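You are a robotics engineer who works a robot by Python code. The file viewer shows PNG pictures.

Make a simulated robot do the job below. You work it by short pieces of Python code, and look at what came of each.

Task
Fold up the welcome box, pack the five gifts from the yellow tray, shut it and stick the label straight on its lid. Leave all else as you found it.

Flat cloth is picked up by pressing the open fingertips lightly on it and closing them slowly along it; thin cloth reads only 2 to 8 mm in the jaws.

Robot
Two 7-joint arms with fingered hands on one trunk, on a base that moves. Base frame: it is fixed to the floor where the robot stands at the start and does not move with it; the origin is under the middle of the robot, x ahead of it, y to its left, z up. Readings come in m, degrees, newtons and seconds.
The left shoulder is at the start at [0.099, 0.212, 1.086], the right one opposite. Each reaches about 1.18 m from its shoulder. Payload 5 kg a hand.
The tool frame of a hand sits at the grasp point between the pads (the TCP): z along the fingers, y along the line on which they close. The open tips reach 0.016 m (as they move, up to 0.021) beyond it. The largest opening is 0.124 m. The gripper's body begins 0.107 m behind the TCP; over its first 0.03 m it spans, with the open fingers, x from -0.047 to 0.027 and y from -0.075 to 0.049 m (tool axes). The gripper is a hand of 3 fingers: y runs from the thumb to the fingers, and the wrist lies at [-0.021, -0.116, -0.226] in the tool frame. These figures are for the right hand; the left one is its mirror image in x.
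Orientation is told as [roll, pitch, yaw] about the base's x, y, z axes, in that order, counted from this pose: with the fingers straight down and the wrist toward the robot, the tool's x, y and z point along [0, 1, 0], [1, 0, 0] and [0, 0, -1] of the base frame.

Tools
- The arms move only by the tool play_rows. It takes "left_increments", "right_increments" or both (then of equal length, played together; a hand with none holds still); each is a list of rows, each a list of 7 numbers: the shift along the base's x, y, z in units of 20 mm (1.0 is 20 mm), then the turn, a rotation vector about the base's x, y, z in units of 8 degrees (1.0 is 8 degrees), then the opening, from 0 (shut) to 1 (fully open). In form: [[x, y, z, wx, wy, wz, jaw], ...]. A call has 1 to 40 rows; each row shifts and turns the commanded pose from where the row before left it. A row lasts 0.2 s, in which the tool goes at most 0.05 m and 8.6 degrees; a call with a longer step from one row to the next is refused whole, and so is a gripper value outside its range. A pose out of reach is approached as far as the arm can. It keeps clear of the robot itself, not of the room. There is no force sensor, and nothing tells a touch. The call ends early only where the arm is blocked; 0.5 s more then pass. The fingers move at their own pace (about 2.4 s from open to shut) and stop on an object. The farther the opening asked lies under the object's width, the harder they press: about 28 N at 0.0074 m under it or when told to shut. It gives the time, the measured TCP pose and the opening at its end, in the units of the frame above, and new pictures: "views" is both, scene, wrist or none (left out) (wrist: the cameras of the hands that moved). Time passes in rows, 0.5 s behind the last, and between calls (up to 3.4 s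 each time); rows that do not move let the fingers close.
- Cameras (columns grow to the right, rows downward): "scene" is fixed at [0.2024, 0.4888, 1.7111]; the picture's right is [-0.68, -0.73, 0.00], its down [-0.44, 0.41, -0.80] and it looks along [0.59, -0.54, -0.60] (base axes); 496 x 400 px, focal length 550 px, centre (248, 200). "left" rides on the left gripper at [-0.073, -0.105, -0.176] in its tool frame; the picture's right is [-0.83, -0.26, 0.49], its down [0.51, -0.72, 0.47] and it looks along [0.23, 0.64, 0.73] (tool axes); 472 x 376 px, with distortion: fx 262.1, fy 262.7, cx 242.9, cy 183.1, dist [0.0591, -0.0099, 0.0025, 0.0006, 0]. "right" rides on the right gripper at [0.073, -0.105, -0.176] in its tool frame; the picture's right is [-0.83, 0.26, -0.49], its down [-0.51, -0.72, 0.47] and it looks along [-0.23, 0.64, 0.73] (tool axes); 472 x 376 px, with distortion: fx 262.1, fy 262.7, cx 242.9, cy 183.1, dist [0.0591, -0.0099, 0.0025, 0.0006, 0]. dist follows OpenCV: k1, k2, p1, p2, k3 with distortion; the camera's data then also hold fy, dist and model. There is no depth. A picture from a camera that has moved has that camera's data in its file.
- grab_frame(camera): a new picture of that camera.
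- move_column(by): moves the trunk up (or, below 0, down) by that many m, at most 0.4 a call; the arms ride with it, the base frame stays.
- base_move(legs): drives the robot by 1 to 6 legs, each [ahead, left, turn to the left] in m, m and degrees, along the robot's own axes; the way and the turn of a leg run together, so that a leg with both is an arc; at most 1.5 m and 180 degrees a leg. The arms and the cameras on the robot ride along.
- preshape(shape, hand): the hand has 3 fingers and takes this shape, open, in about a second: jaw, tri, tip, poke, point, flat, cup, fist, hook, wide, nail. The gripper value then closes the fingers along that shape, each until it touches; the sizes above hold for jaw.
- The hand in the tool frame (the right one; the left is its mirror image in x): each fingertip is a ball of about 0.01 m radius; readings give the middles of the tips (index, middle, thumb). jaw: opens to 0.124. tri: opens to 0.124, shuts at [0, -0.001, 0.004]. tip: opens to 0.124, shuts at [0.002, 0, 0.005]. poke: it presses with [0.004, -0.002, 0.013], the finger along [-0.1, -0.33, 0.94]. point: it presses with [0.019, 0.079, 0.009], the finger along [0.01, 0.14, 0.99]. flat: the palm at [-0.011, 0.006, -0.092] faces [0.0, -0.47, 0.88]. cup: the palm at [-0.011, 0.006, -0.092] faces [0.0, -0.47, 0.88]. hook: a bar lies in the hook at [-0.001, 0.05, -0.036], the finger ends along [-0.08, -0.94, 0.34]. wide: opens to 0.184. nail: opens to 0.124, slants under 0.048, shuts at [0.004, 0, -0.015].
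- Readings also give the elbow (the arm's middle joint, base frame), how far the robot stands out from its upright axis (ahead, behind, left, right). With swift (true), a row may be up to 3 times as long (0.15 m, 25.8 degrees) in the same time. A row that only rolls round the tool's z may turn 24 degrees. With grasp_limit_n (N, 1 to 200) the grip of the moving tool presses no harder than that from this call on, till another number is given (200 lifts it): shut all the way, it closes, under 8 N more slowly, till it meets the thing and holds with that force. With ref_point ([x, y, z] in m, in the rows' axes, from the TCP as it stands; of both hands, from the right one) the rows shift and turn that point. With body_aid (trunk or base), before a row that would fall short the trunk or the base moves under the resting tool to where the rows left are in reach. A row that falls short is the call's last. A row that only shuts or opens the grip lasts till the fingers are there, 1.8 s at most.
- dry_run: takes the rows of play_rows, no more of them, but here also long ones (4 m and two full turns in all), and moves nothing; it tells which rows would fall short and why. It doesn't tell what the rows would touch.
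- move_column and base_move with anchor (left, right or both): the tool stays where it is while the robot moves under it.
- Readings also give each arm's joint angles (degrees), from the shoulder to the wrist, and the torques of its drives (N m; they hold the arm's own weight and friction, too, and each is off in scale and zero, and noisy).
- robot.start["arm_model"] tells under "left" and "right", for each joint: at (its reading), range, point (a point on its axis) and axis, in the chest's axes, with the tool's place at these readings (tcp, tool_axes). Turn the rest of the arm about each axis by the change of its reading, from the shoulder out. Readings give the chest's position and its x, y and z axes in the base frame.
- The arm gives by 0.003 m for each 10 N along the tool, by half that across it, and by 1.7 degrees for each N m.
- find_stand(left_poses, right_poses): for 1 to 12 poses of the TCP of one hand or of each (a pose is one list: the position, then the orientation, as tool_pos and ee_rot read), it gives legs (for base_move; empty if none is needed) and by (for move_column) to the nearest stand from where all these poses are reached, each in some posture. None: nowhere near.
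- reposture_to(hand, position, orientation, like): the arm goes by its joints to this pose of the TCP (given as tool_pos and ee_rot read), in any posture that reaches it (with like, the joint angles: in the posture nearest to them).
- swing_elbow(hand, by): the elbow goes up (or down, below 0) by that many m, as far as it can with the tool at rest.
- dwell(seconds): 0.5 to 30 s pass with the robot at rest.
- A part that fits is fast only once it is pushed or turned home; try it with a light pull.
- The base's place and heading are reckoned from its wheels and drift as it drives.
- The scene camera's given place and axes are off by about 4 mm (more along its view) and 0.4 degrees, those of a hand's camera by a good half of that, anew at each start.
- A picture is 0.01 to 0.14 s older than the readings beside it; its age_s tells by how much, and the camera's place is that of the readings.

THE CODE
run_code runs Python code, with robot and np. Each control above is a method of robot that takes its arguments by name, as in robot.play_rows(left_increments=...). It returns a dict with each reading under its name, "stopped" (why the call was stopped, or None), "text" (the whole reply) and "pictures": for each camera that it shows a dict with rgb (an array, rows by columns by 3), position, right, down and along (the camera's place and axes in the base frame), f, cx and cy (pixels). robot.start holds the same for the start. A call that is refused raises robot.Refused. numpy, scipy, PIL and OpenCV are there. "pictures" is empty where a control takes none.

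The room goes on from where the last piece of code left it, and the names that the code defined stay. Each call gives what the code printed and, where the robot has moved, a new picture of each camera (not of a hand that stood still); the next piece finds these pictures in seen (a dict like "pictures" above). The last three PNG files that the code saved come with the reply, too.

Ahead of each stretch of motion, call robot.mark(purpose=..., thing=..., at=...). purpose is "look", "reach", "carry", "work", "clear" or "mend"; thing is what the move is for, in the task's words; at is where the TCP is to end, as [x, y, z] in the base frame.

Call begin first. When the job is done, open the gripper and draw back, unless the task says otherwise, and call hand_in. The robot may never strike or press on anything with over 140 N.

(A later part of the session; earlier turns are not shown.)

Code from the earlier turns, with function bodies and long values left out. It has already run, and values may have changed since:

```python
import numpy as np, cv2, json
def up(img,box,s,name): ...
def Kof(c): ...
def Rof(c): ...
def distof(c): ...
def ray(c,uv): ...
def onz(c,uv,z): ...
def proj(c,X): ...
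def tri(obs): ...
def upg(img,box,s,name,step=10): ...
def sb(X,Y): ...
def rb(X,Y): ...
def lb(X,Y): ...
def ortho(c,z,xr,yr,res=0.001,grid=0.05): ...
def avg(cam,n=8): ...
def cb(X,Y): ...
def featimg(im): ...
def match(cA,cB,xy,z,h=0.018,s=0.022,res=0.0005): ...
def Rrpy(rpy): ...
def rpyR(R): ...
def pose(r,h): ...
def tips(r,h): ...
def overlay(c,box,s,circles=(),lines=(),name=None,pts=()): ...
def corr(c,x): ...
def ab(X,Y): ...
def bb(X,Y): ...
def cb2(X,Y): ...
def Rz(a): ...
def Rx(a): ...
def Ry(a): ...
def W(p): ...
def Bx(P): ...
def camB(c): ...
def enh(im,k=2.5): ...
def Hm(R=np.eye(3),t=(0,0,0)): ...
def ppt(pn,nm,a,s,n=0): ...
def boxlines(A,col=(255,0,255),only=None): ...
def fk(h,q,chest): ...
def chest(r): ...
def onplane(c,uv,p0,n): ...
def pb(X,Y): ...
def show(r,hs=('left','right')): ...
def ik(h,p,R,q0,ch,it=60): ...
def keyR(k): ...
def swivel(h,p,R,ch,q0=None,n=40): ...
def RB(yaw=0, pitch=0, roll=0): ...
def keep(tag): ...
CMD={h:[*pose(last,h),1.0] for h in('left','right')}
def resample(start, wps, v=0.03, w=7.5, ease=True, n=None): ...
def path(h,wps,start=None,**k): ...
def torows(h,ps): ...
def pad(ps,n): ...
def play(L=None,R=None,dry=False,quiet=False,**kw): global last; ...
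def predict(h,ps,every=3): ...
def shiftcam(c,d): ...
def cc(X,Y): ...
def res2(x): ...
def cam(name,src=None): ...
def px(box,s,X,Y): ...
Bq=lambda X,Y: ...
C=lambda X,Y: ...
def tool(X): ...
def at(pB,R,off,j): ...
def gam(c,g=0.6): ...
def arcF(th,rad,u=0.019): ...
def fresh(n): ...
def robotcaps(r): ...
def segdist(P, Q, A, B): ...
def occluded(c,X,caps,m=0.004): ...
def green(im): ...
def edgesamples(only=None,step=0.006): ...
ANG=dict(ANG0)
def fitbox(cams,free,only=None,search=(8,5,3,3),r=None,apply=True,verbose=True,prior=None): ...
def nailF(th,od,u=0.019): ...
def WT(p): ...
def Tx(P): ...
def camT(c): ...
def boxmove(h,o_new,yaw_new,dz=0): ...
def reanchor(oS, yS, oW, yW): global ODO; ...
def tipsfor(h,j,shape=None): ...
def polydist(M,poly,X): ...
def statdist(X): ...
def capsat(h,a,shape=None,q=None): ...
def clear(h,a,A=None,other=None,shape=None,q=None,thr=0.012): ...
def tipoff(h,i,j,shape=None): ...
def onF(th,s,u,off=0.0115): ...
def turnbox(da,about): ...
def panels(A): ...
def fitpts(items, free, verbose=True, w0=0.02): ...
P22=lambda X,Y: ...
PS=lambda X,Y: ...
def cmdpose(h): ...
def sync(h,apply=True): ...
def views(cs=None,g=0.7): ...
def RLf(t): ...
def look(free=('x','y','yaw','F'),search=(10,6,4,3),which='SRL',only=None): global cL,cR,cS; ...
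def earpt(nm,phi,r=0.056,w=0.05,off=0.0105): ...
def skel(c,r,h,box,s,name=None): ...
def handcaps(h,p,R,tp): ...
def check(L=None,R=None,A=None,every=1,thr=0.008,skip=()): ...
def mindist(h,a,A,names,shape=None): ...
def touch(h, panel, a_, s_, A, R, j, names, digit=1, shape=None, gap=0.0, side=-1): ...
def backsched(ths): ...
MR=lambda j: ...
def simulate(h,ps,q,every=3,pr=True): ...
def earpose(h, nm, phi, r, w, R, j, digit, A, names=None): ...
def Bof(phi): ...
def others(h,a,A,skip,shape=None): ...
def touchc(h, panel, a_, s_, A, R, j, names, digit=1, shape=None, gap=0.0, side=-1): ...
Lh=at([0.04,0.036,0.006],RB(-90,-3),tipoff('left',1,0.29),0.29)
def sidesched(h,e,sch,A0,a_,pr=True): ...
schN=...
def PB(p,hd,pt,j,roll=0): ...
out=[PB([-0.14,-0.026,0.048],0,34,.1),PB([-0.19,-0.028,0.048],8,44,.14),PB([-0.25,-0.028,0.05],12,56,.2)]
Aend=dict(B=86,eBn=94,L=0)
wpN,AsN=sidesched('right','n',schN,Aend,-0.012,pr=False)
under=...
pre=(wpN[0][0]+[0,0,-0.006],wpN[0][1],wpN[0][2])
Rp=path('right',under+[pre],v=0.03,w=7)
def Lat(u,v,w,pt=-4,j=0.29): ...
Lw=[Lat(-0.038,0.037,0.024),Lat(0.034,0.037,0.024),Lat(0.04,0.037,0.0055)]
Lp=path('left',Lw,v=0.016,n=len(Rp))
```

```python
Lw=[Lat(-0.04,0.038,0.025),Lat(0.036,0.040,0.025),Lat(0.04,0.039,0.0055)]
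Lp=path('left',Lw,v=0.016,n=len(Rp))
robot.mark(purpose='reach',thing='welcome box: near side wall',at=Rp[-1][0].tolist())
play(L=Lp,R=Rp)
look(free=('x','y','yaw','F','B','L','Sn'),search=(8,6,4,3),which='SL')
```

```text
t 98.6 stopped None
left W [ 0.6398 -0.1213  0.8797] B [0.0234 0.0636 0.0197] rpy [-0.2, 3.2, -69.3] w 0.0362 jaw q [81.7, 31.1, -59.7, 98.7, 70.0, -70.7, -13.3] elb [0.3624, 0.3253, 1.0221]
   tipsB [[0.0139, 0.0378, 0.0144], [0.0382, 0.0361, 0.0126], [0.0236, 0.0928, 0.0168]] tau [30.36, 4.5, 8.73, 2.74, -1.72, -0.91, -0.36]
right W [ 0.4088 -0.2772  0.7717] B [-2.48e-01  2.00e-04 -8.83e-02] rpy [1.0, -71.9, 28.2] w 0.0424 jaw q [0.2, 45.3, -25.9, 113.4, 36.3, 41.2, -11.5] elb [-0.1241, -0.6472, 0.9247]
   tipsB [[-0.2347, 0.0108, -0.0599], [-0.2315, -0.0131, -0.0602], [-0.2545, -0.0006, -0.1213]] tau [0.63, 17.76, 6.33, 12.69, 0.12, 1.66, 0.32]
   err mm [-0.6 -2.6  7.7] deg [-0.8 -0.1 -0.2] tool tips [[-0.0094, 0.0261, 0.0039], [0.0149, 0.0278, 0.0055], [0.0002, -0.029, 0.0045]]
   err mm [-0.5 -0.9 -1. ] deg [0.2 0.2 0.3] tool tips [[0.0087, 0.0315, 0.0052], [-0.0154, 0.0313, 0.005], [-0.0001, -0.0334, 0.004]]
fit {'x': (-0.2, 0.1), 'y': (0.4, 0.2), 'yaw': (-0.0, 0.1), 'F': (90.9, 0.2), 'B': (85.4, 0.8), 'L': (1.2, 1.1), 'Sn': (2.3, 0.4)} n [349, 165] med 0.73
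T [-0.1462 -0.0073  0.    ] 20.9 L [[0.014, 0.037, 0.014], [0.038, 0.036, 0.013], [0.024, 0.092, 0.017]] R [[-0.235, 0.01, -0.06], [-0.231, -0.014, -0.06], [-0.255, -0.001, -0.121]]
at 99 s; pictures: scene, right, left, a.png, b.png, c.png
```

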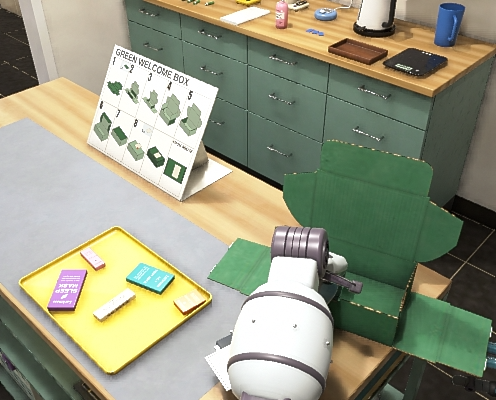

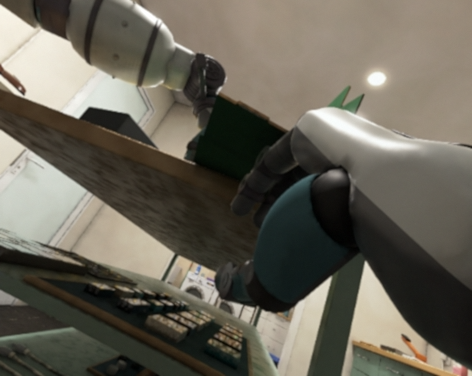

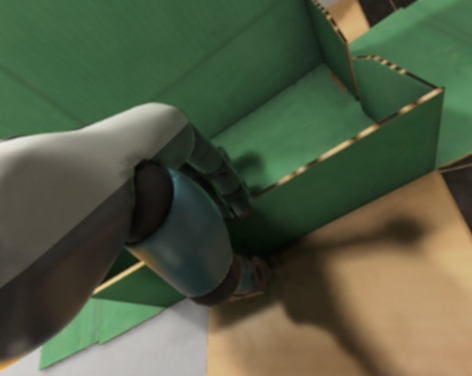

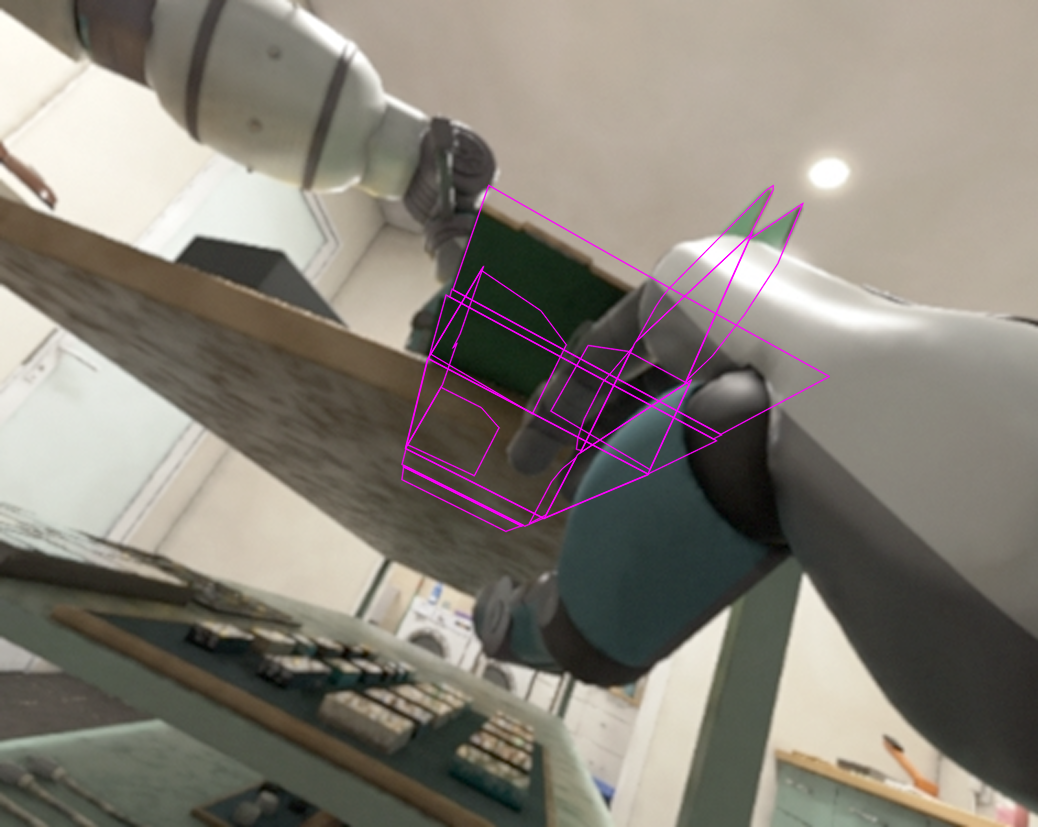

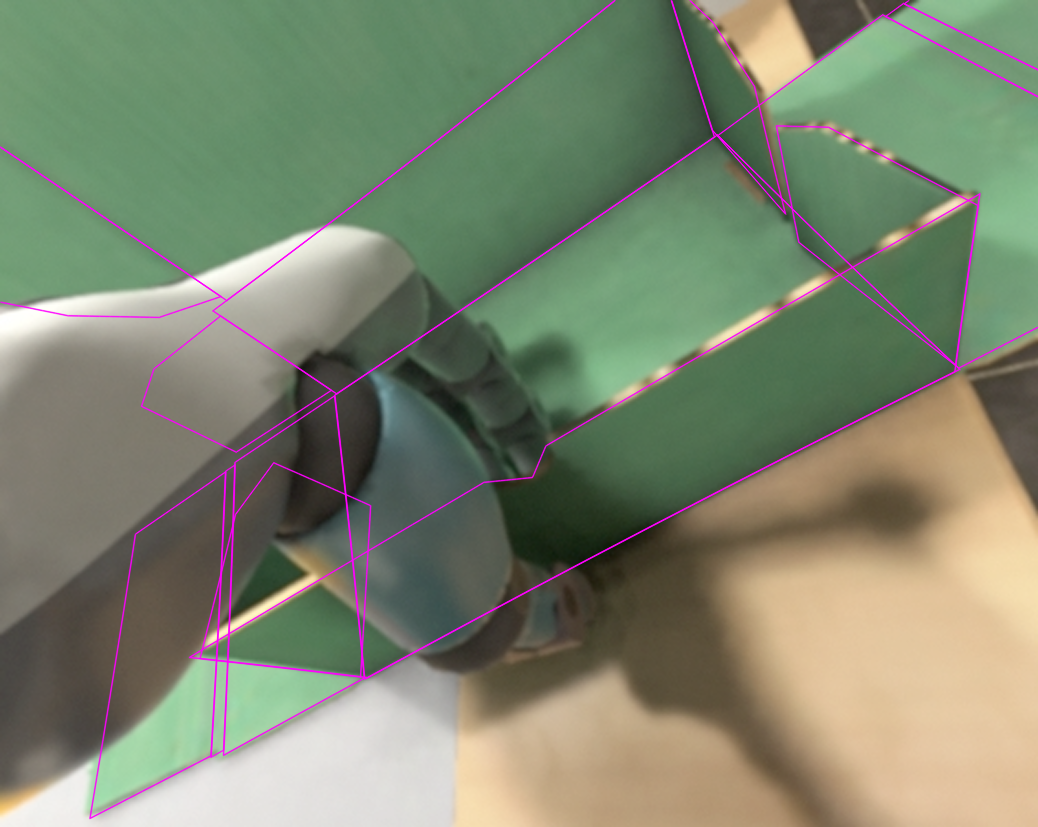

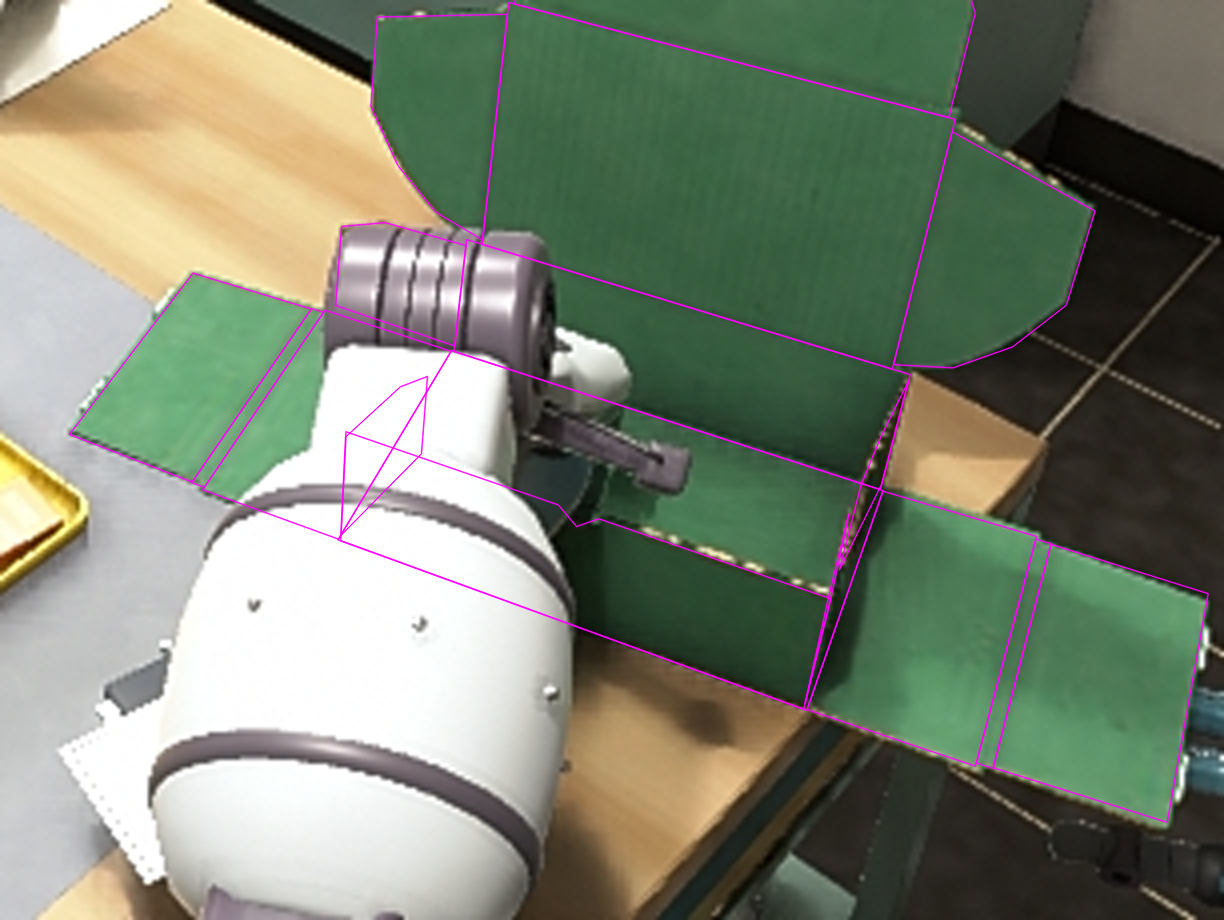

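```python
ANG['Sn']=0
wpN,AsN=sidesched('right','n',schN,Aend,-0.012,pr=False)
Rp=path('right',wpN[:8],v=0.026,w=7);print(len(Rp))
robot.mark(purpose='work',thing='welcome box: near side wall',at=wpN[-1][0].tolist())
play(R=Rp)
ANG.update(AsN[7])
look(free=('x','y','yaw','F','B','L','Sn','Rn','In'),search=(10,6,4,3))
```

```text
13
t 101.7 stopped None
right W [ 0.5292 -0.2291  0.9623] B [-0.1184  0.0018  0.1023] rpy [0.1, -50.4, 24.8] w 0.0696 jaw q [14.9, 12.8, -0.6, 138.5, 35.0, -40.2, -15.8] elb [-0.0569, -0.4242, 0.7874]
   tipsB [[-0.0873, 0.0129, 0.1327], [-0.0835, -0.0116, 0.1352], [-0.1441, 0.0002, 0.0651]] tau [9.19, 6.59, 0.99, 13.38, 0.52, 1.57, 0.34]
   err mm [-1.   0.7  1.2] deg [ 0.2 -0.3  0. ] tool tips [[0.0089, 0.0436, 0.0051], [-0.0158, 0.047, 0.0051], [0.0002, -0.0451, 0.0038]]
fit {'x': (0.2, 0.1), 'y': (1.1, 0.1), 'yaw': (-0.1, 0.1), 'F': (90.8, 0.2), 'B': (88.5, 0.4), 'L': (-3.1, 0.5), 'Sn': (88.2, 0.2), 'Rn': (33.8, 7.2), 'In': (12.5, 7.8)} n [378, 148, 185] med 0.87
T [-0.1459 -0.0063  0.    ] 20.7 L [[0.016, 0.035, 0.014], [0.04, 0.035, 0.014], [0.024, 0.092, 0.017]] R [[-0.088, 0.012, 0.133], [-0.084, -0.013, 0.135], [-0.145, -0.001, 0.065]]
at 102 s; pictures: scene, right, a.png, b.png, c.png
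```

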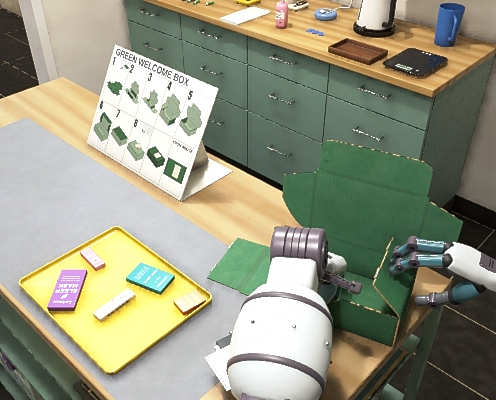

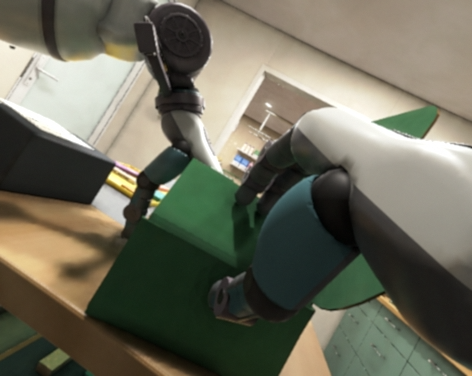

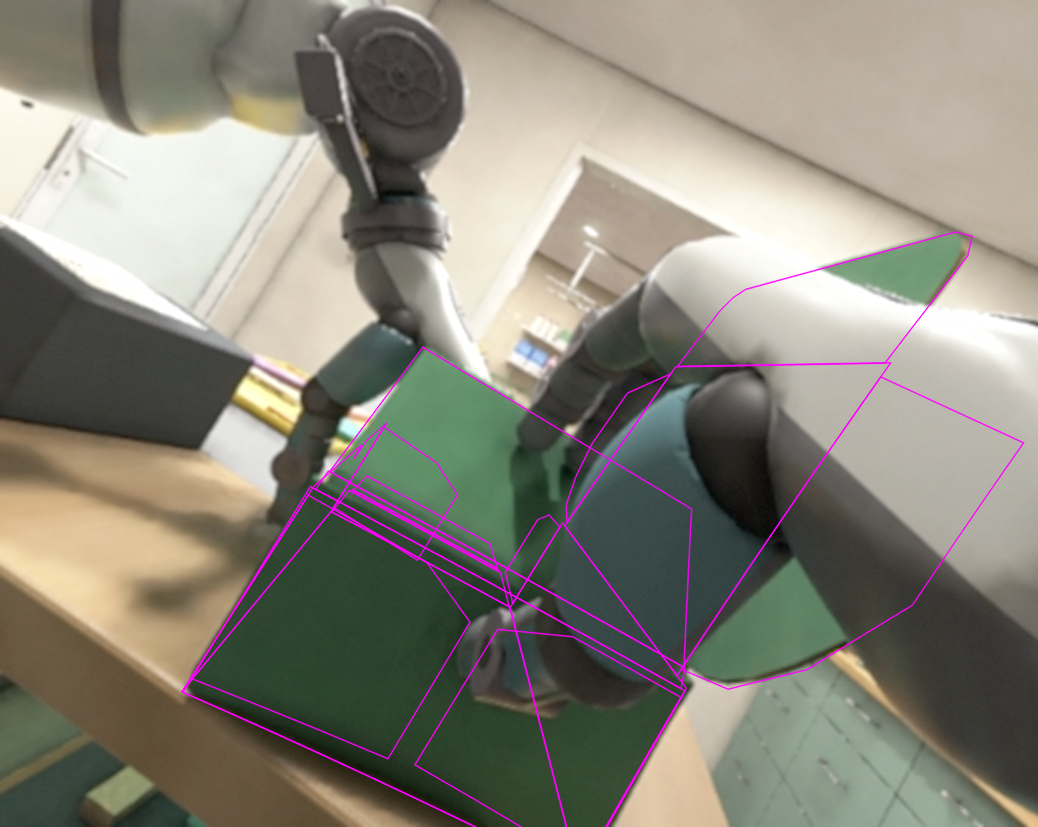

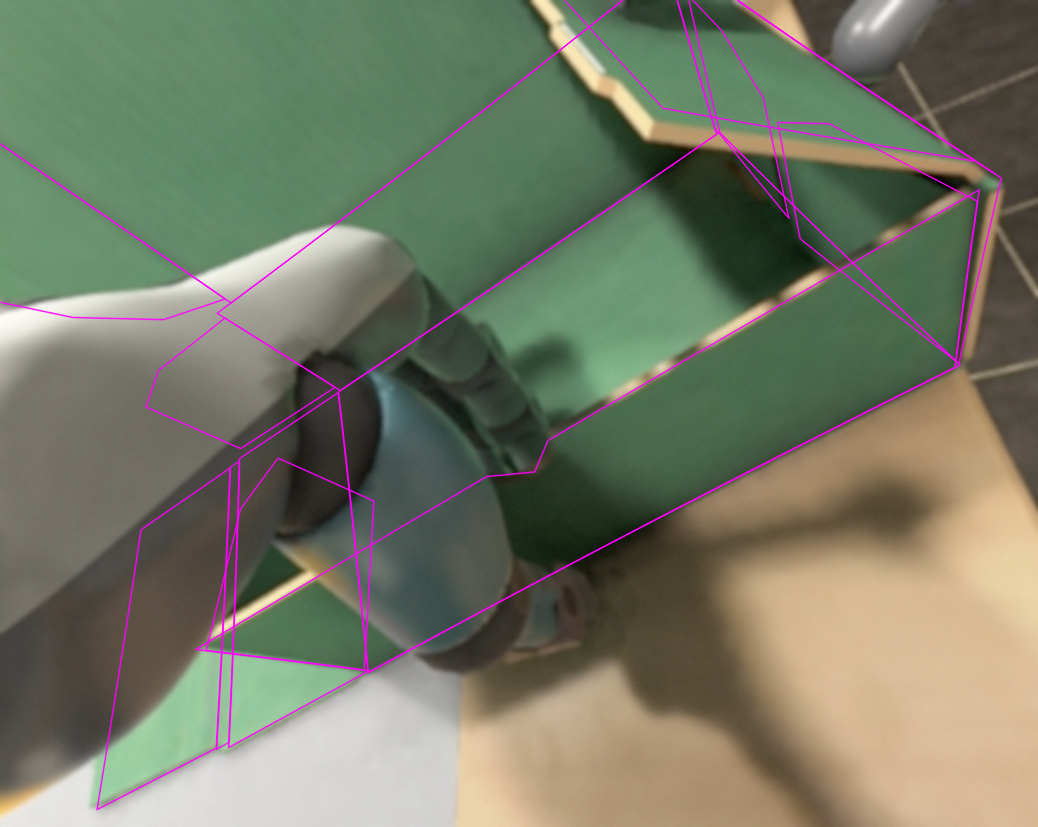

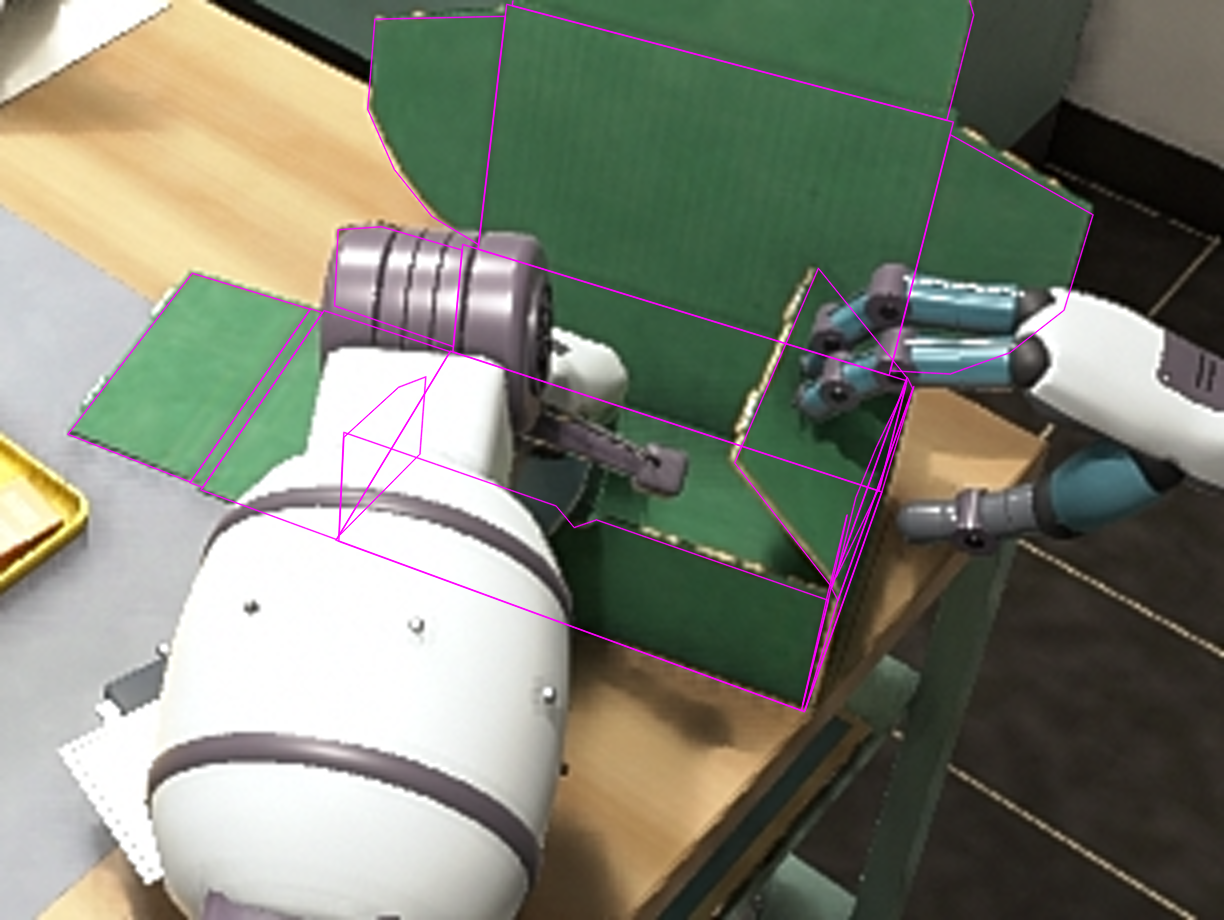

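```python
Aend=dict(B=87,eBn=93,L=-1)
schN2=[(89,65,.054,2,40,.59),(89,90,.052,0,28,.6),(89,115,.052,0,17,.56),(89.5,140,.052,0,8,.43),(90,160,.052,0,3,.28),(90,180,.052,0,0,.08)]
wpN2,AsN2=sidesched('right','n',schN2,Aend,-0.012)
Rp=path('right',wpN2[:4],v=0.02,w=6);print(len(Rp))
play(R=Rp)
ANG.update(AsN2[3])
look(free=('x','y','yaw','F','B','L','Sn','In'),search=(8,6,4,3))
```

```text
89 65 TCP [-0.114  0.002  0.093] 0 mid2 [-0.012  0.054] mid [-0.075 -0.012  0.119] thb [-0.147  0.001  0.06 ]
89 90 TCP [-0.109  0.003  0.079] 0 idx2 [0.012 0.051] mid [-0.066 -0.012  0.096] thb [-0.149  0.003  0.054]
89 115 TCP [-0.108  0.003  0.063] 0 idx2 [0.012 0.051] mid [-0.065 -0.012  0.072] thb [-0.15   0.003  0.047]
89.5 140 TCP [-0.109  0.003  0.048] 0 idx2 [0.011 0.052] mid [-0.073 -0.012  0.049] thb [-0.145  0.003  0.04 ]
90 160 TCP [-0.113  0.003  0.038] 0 idx2 [0.012 0.052] mid [-0.086 -0.012  0.035] thb [-0.141  0.003  0.033]
90 180 TCP [-0.118  0.004  0.032] 0 idx2 [0.012 0.052] mid [-0.103 -0.012  0.027] thb [-0.134  0.004  0.028]
9
t 104.0 stopped None
right W [ 0.5369 -0.2227  0.9099] B [-0.1095  0.0038  0.0499] rpy [0.2, -8.1, 20.4] w 0.0509 jaw q [37.2, 12.3, -10.3, 133.1, 18.7, -95.1, 3.3] elb [0.1235, -0.4166, 0.7972]
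   tipsB [[-0.0748, 0.0111, 0.0507], [-0.0716, -0.0127, 0.05], [-0.1415, 0.0047, 0.0426]] tau [19.12, 4.34, 1.6, 9.89, 0.3, 0.92, 0.33]
   err mm [-0.8  0.8  1.6] deg [ 0.2 -0.  -0.3] tool tips [[0.0075, 0.0344, 0.0041], [-0.0163, 0.0376, 0.0052], [0.0007, -0.0327, 0.0027]]
fit {'x': (-0.6, 0.1), 'y': (-0.9, 0.1), 'yaw': (0.3, 0.1), 'F': (89.8, 0.2), 'B': (84.6, 0.7), 'L': (2.0, 1.1), 'Sn': (88.5, 0.2), 'In': (65.2, 0.9)} n [324, 110, 145] med 0.73
T [-0.1466 -0.0072  0.    ] 21.0 L [[0.016, 0.036, 0.013], [0.041, 0.037, 0.015], [0.026, 0.093, 0.017]] R [[-0.074, 0.012, 0.051], [-0.071, -0.012, 0.05], [-0.141, 0.006, 0.043]]
at 104 s; pictures: scene, right, a.png, b.png, c.png
```

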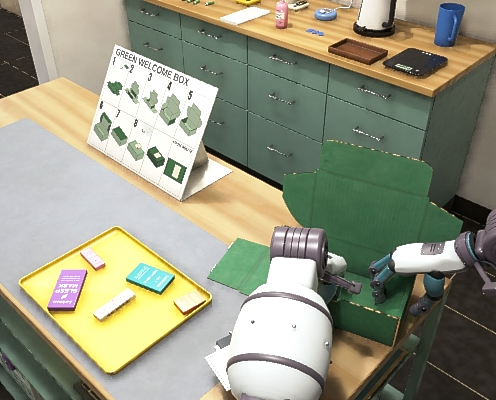

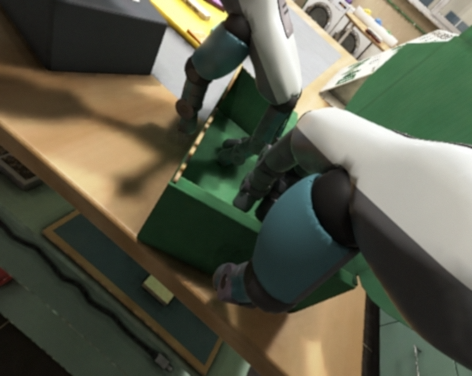

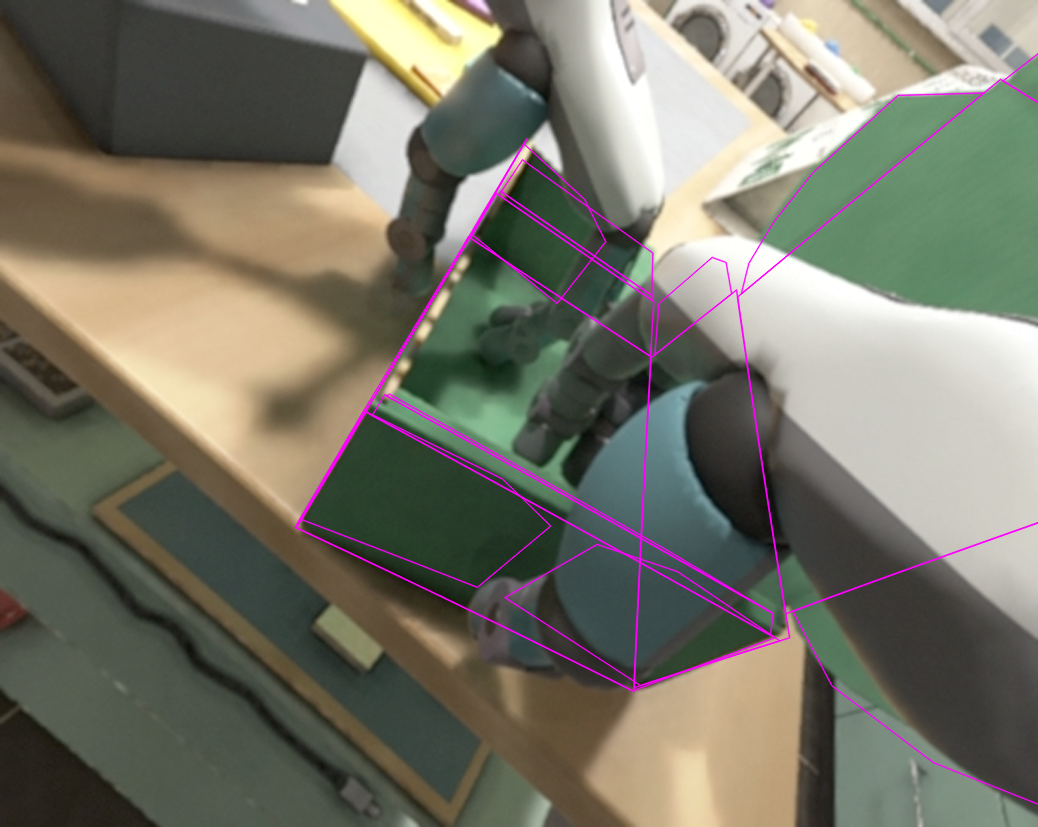

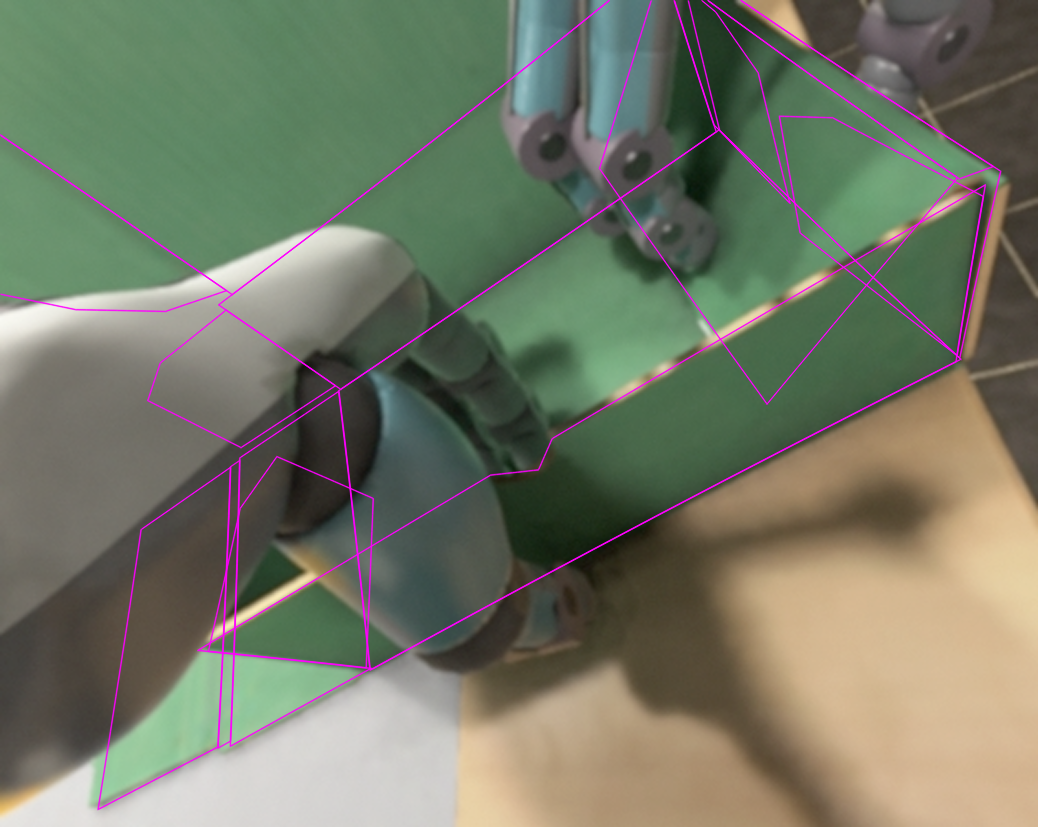

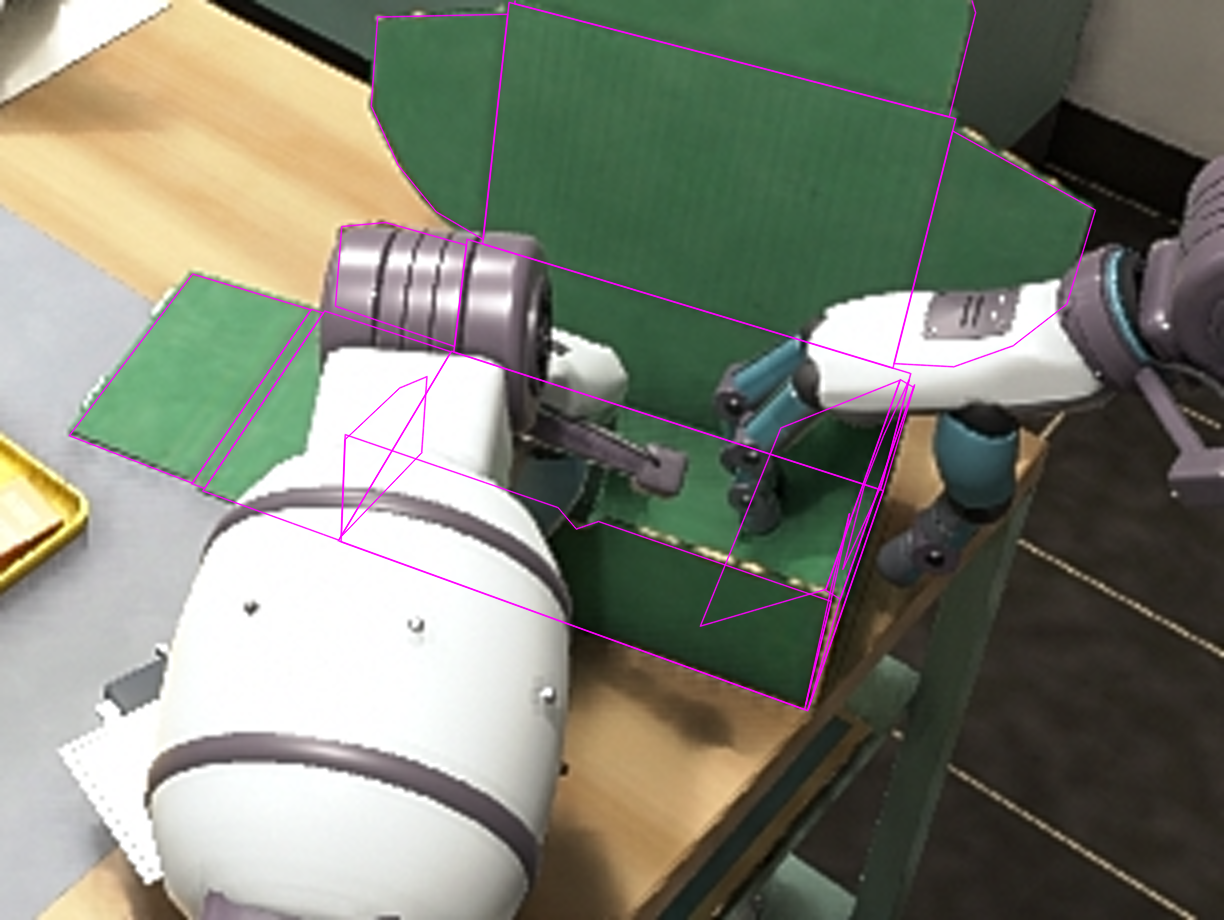

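```python
wpN2,AsN2=sidesched('right','n',schN2,dict(B=86,eBn=92,L=0),-0.012,pr=False)
a=wpN2[-1];fin=(W([-0.1188,0.003,0.031]),a[1],0.0)
Rp=path('right',[wpN2[4],fin],n=6,ease=False);Rp+=[Rp[-1]]
print([ (Bx(x[0]).round(4).tolist(),round(x[2],2)) for x in Rp])
play(R=Rp,grasp_limit_n=20)
ANG.update(Sn=90,Rn=90,In=90,eFn=90,eBn=90)
look(free=('x','y','yaw','F','B','L','Sn'),search=(8,6,4,3))
```

```text
[([-0.1105, 0.0036, 0.0434], np.float64(0.36)), ([-0.1128, 0.0032, 0.0386], np.float64(0.29)), ([-0.1144, 0.0031, 0.0365], np.float64(0.22)), ([-0.1158, 0.0031, 0.0346], np.float64(0.14)), ([-0.1173, 0.003, 0.0328], np.float64(0.07)), ([-0.1188, 0.003, 0.031], np.float64(0.0)), ([-0.1188, 0.003, 0.031], np.float64(0.0))]
t 105.9 stopped None
right W [ 0.5295 -0.228   0.8905] B [-0.1174  0.0027  0.0305] rpy [0.1, -0.1, 20.7] w 0.0335 jaw q [39.5, 12.7, -11.6, 130.4, 19.5, -102.1, 4.0] elb [0.1405, -0.4139, 0.8027]
   tipsB [[-0.0917, 0.0104, 0.0269], [-0.0908, -0.013, 0.0266], [-0.1347, 0.0038, 0.0283]] tau [20.63, 4.98, 2.98, 9.58, 0.18, 0.03, 0.26]
   err mm [ 1.4  0.2 -0.5] deg [ 0.1 -0.1 -0.3] tool tips [[0.0078, 0.0257, 0.0037], [-0.0156, 0.0267, 0.0039], [0.001, -0.0173, 0.0022]]
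fit {'x': (-0.7, 0.1), 'y': (0.2, 0.1), 'yaw': (-0.1, 0.0), 'F': (89.9, 0.1), 'B': (86.3, 0.3), 'L': (0.1, 0.5), 'Sn': (88.9, 0.2)} n [311, 135, 154] med 0.76
T [-0.1472 -0.0069  0.    ] 20.9 L [[0.017, 0.035, 0.014], [0.041, 0.036, 0.015], [0.026, 0.092, 0.017]] R [[-0.091, 0.01, 0.027], [-0.09, -0.014, 0.027], [-0.134, 0.003, 0.028]]
at 106 s; pictures: scene, right, a.png, b.png, c.png
```

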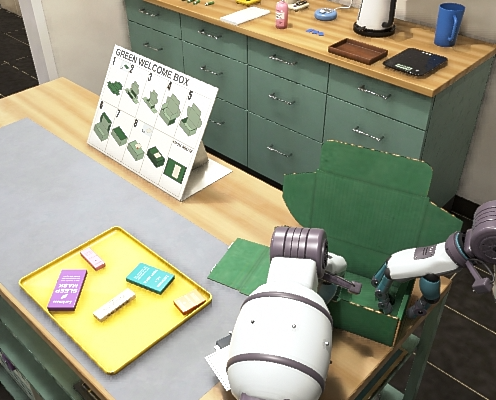

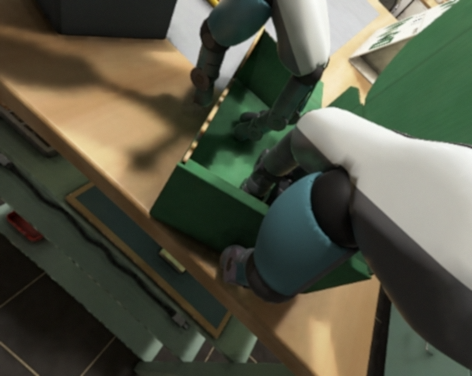

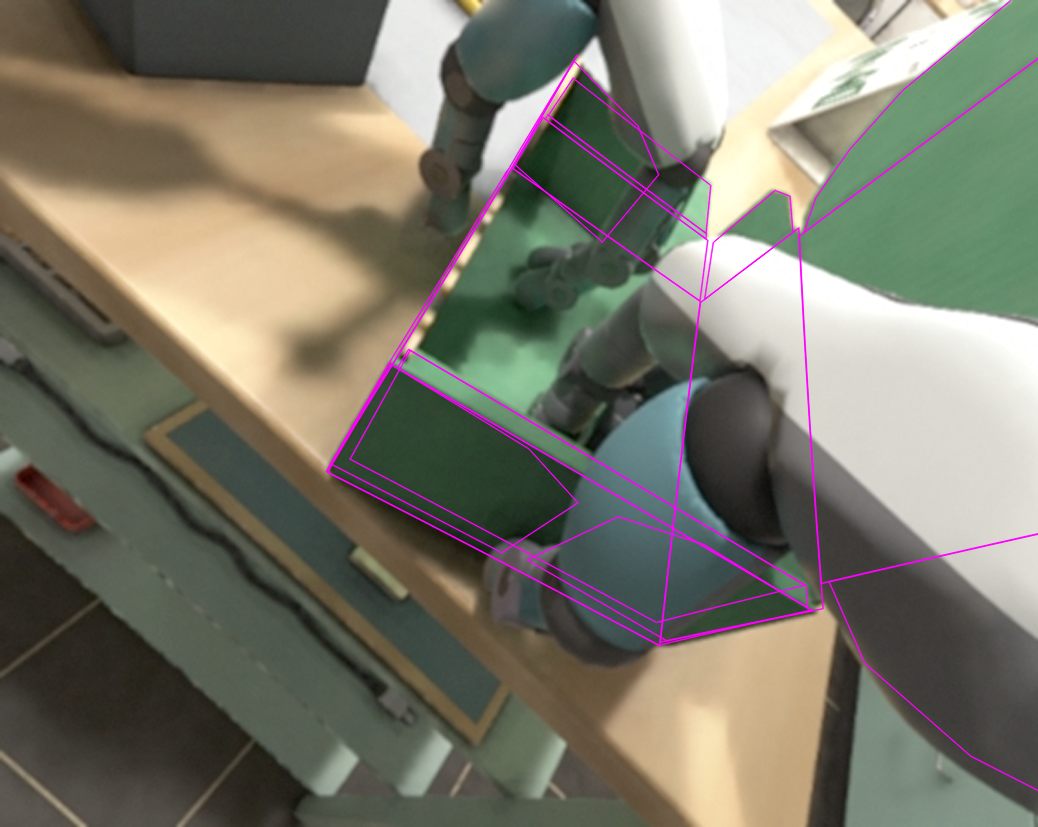

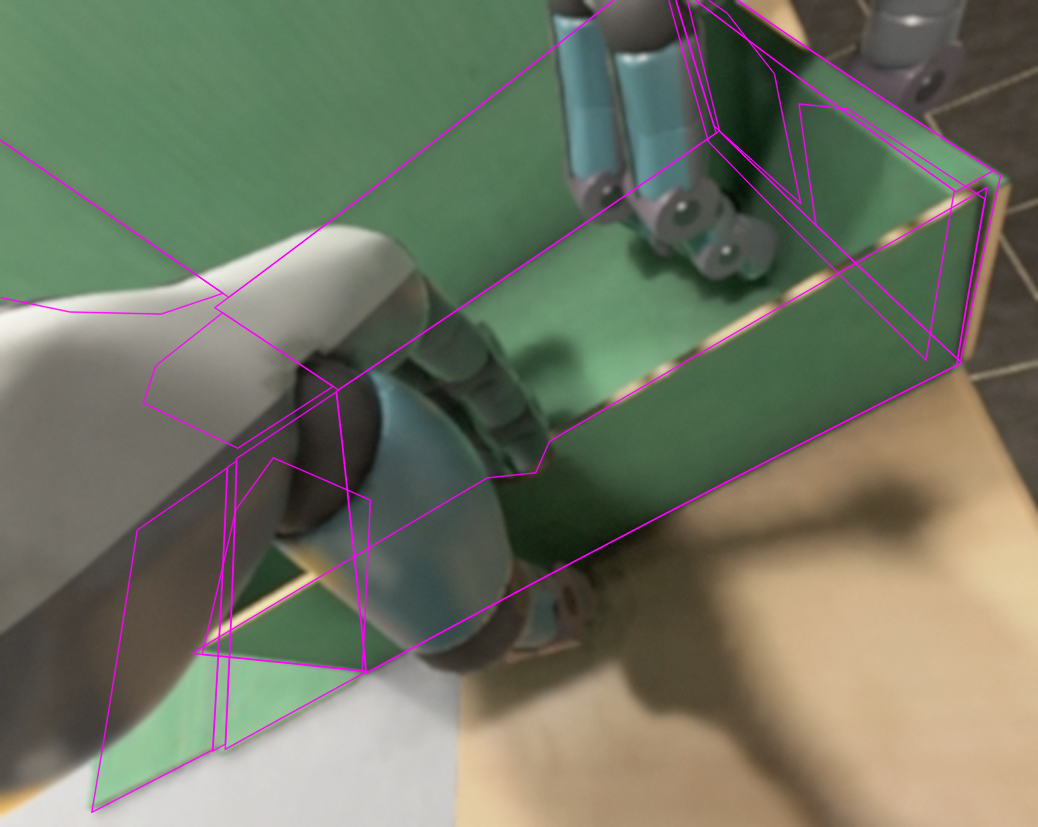

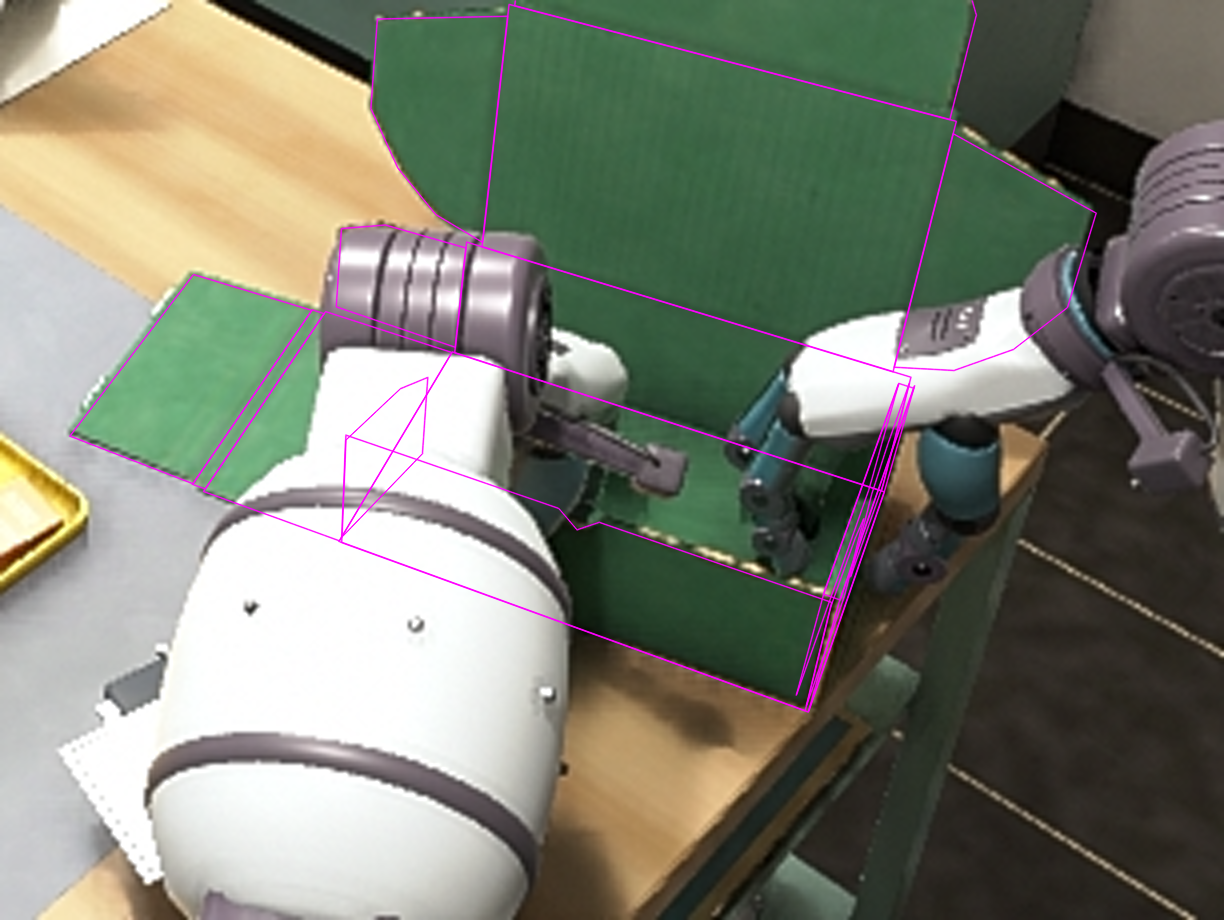

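```python
g=robot.grab_frame(camera='left');print(g.keys());print(g['text'][:900])
c=fresh('left')
up(gam(c,0.6)['rgb'],(270,20,472,190),5.5,'a.png')
c2=fresh('right');up(gam(c2,0.6)['rgb'],(130,110,400,320),4,'b.png')
```

```text
dict_keys(['stopped', 'text', 'taken', 'pictures'])
taken
at 106 s; pictures: a.png, b.png
```

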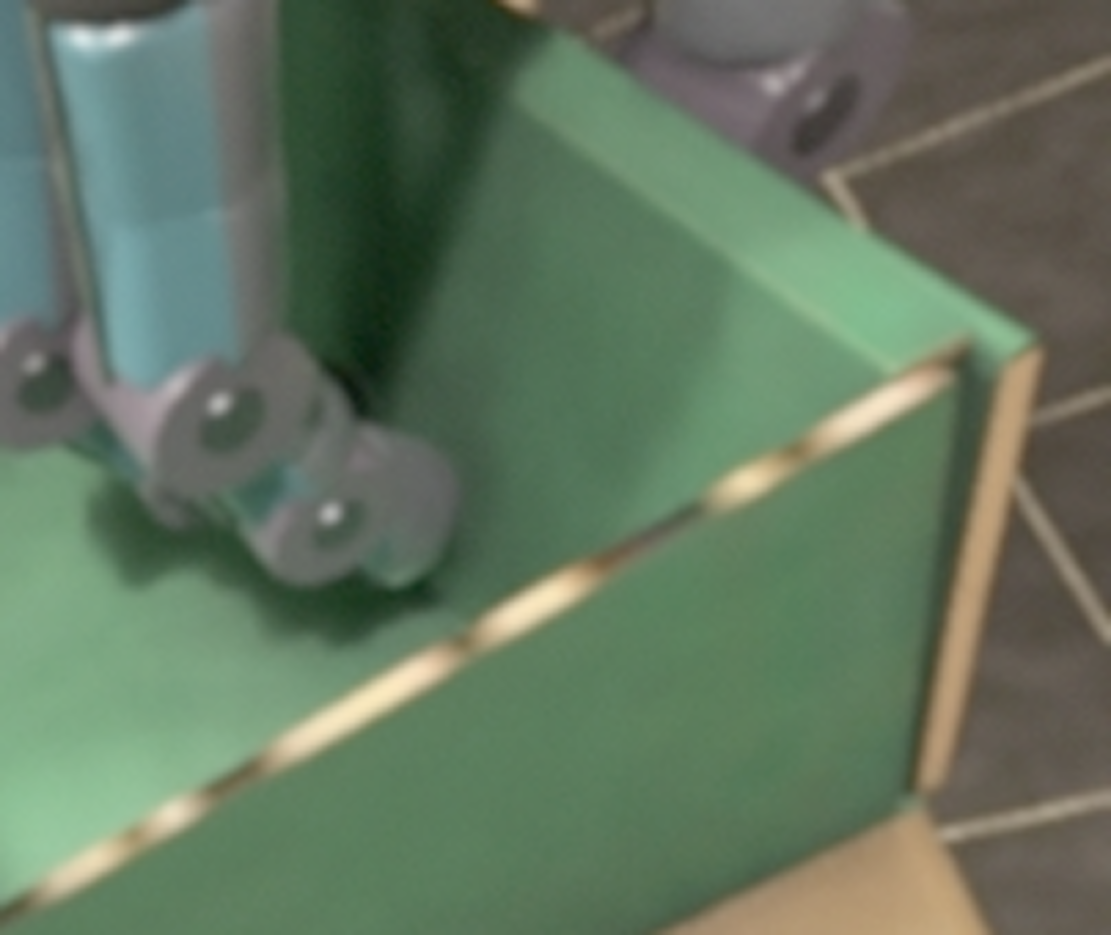

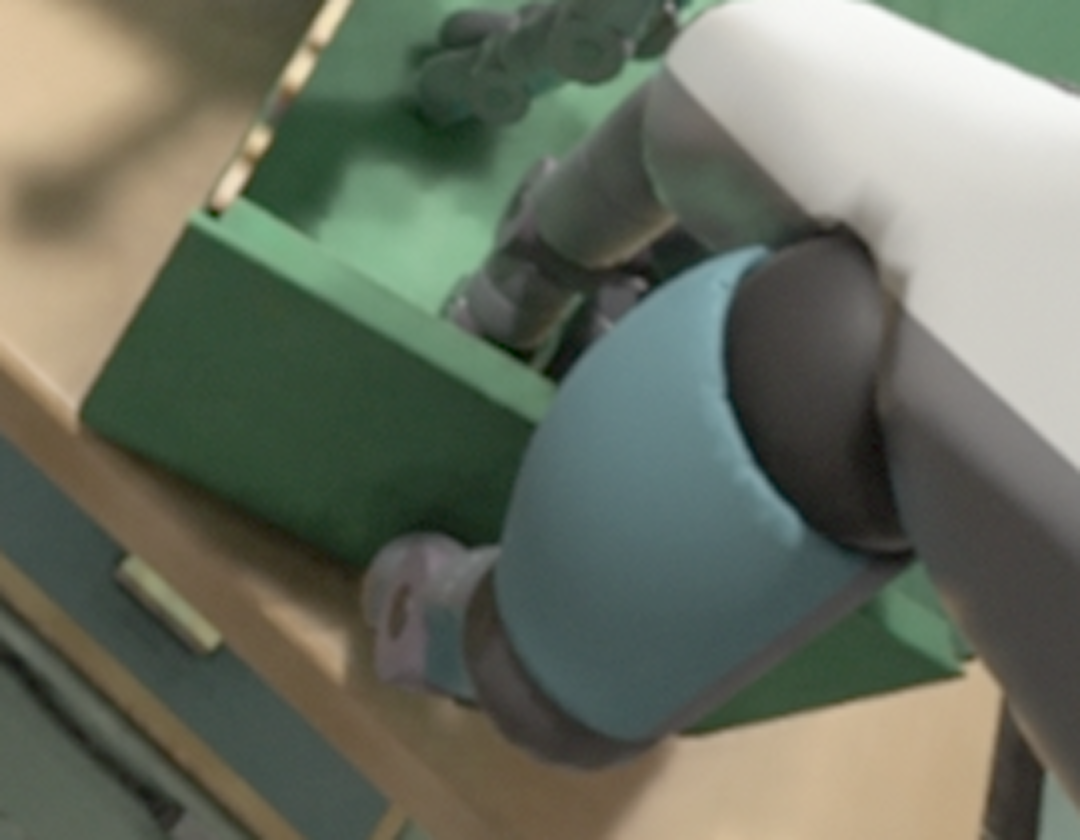

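```python
a=tuple(CMD['right'])
r=play(R=[a,a,a],grasp_limit_n=200)
look(free=('x','y','yaw','F','B','L','Sn'),search=(6,4,3))
```

```text
t 107.1 stopped None
right W [ 0.528  -0.2275  0.8915] B [-0.1181  0.0031  0.0315] rpy [0.1, -0.1, 20.7] w 0.0228 jaw q [39.5, 12.7, -11.6, 130.5, 19.5, -102.1, 4.0] elb [0.1402, -0.4167, 0.8017]
   tipsB [[-0.0989, 0.0125, 0.0277], [-0.0977, -0.0119, 0.0274], [-0.1316, 0.0048, 0.0303]] tau [20.72, 5.06, 2.82, 10.54, 0.07, 1.01, 0.15]
   err mm [-0.1  0.7  0.5] deg [ 0.1 -0.1 -0.3] tool tips [[0.0095, 0.0191, 0.0038], [-0.0149, 0.0204, 0.0041], [0.0016, -0.0135, 0.0012]]
fit {'x': (-0.1, 0.1), 'y': (-0.4, 0.1), 'yaw': (0.2, 0.1), 'F': (89.8, 0.1), 'B': (85.6, 0.4), 'L': (1.1, 0.7), 'Sn': (89.6, 0.2)} n [320, 127, 151] med 0.8
T [-0.1473 -0.0073  0.    ] 21.1 L [[0.018, 0.036, 0.014], [0.042, 0.036, 0.015], [0.027, 0.092, 0.017]] R [[-0.099, 0.013, 0.028], [-0.098, -0.011, 0.027], [-0.131, 0.006, 0.03]]
at 107 s; pictures: scene, right, a.png, b.png, c.png
```

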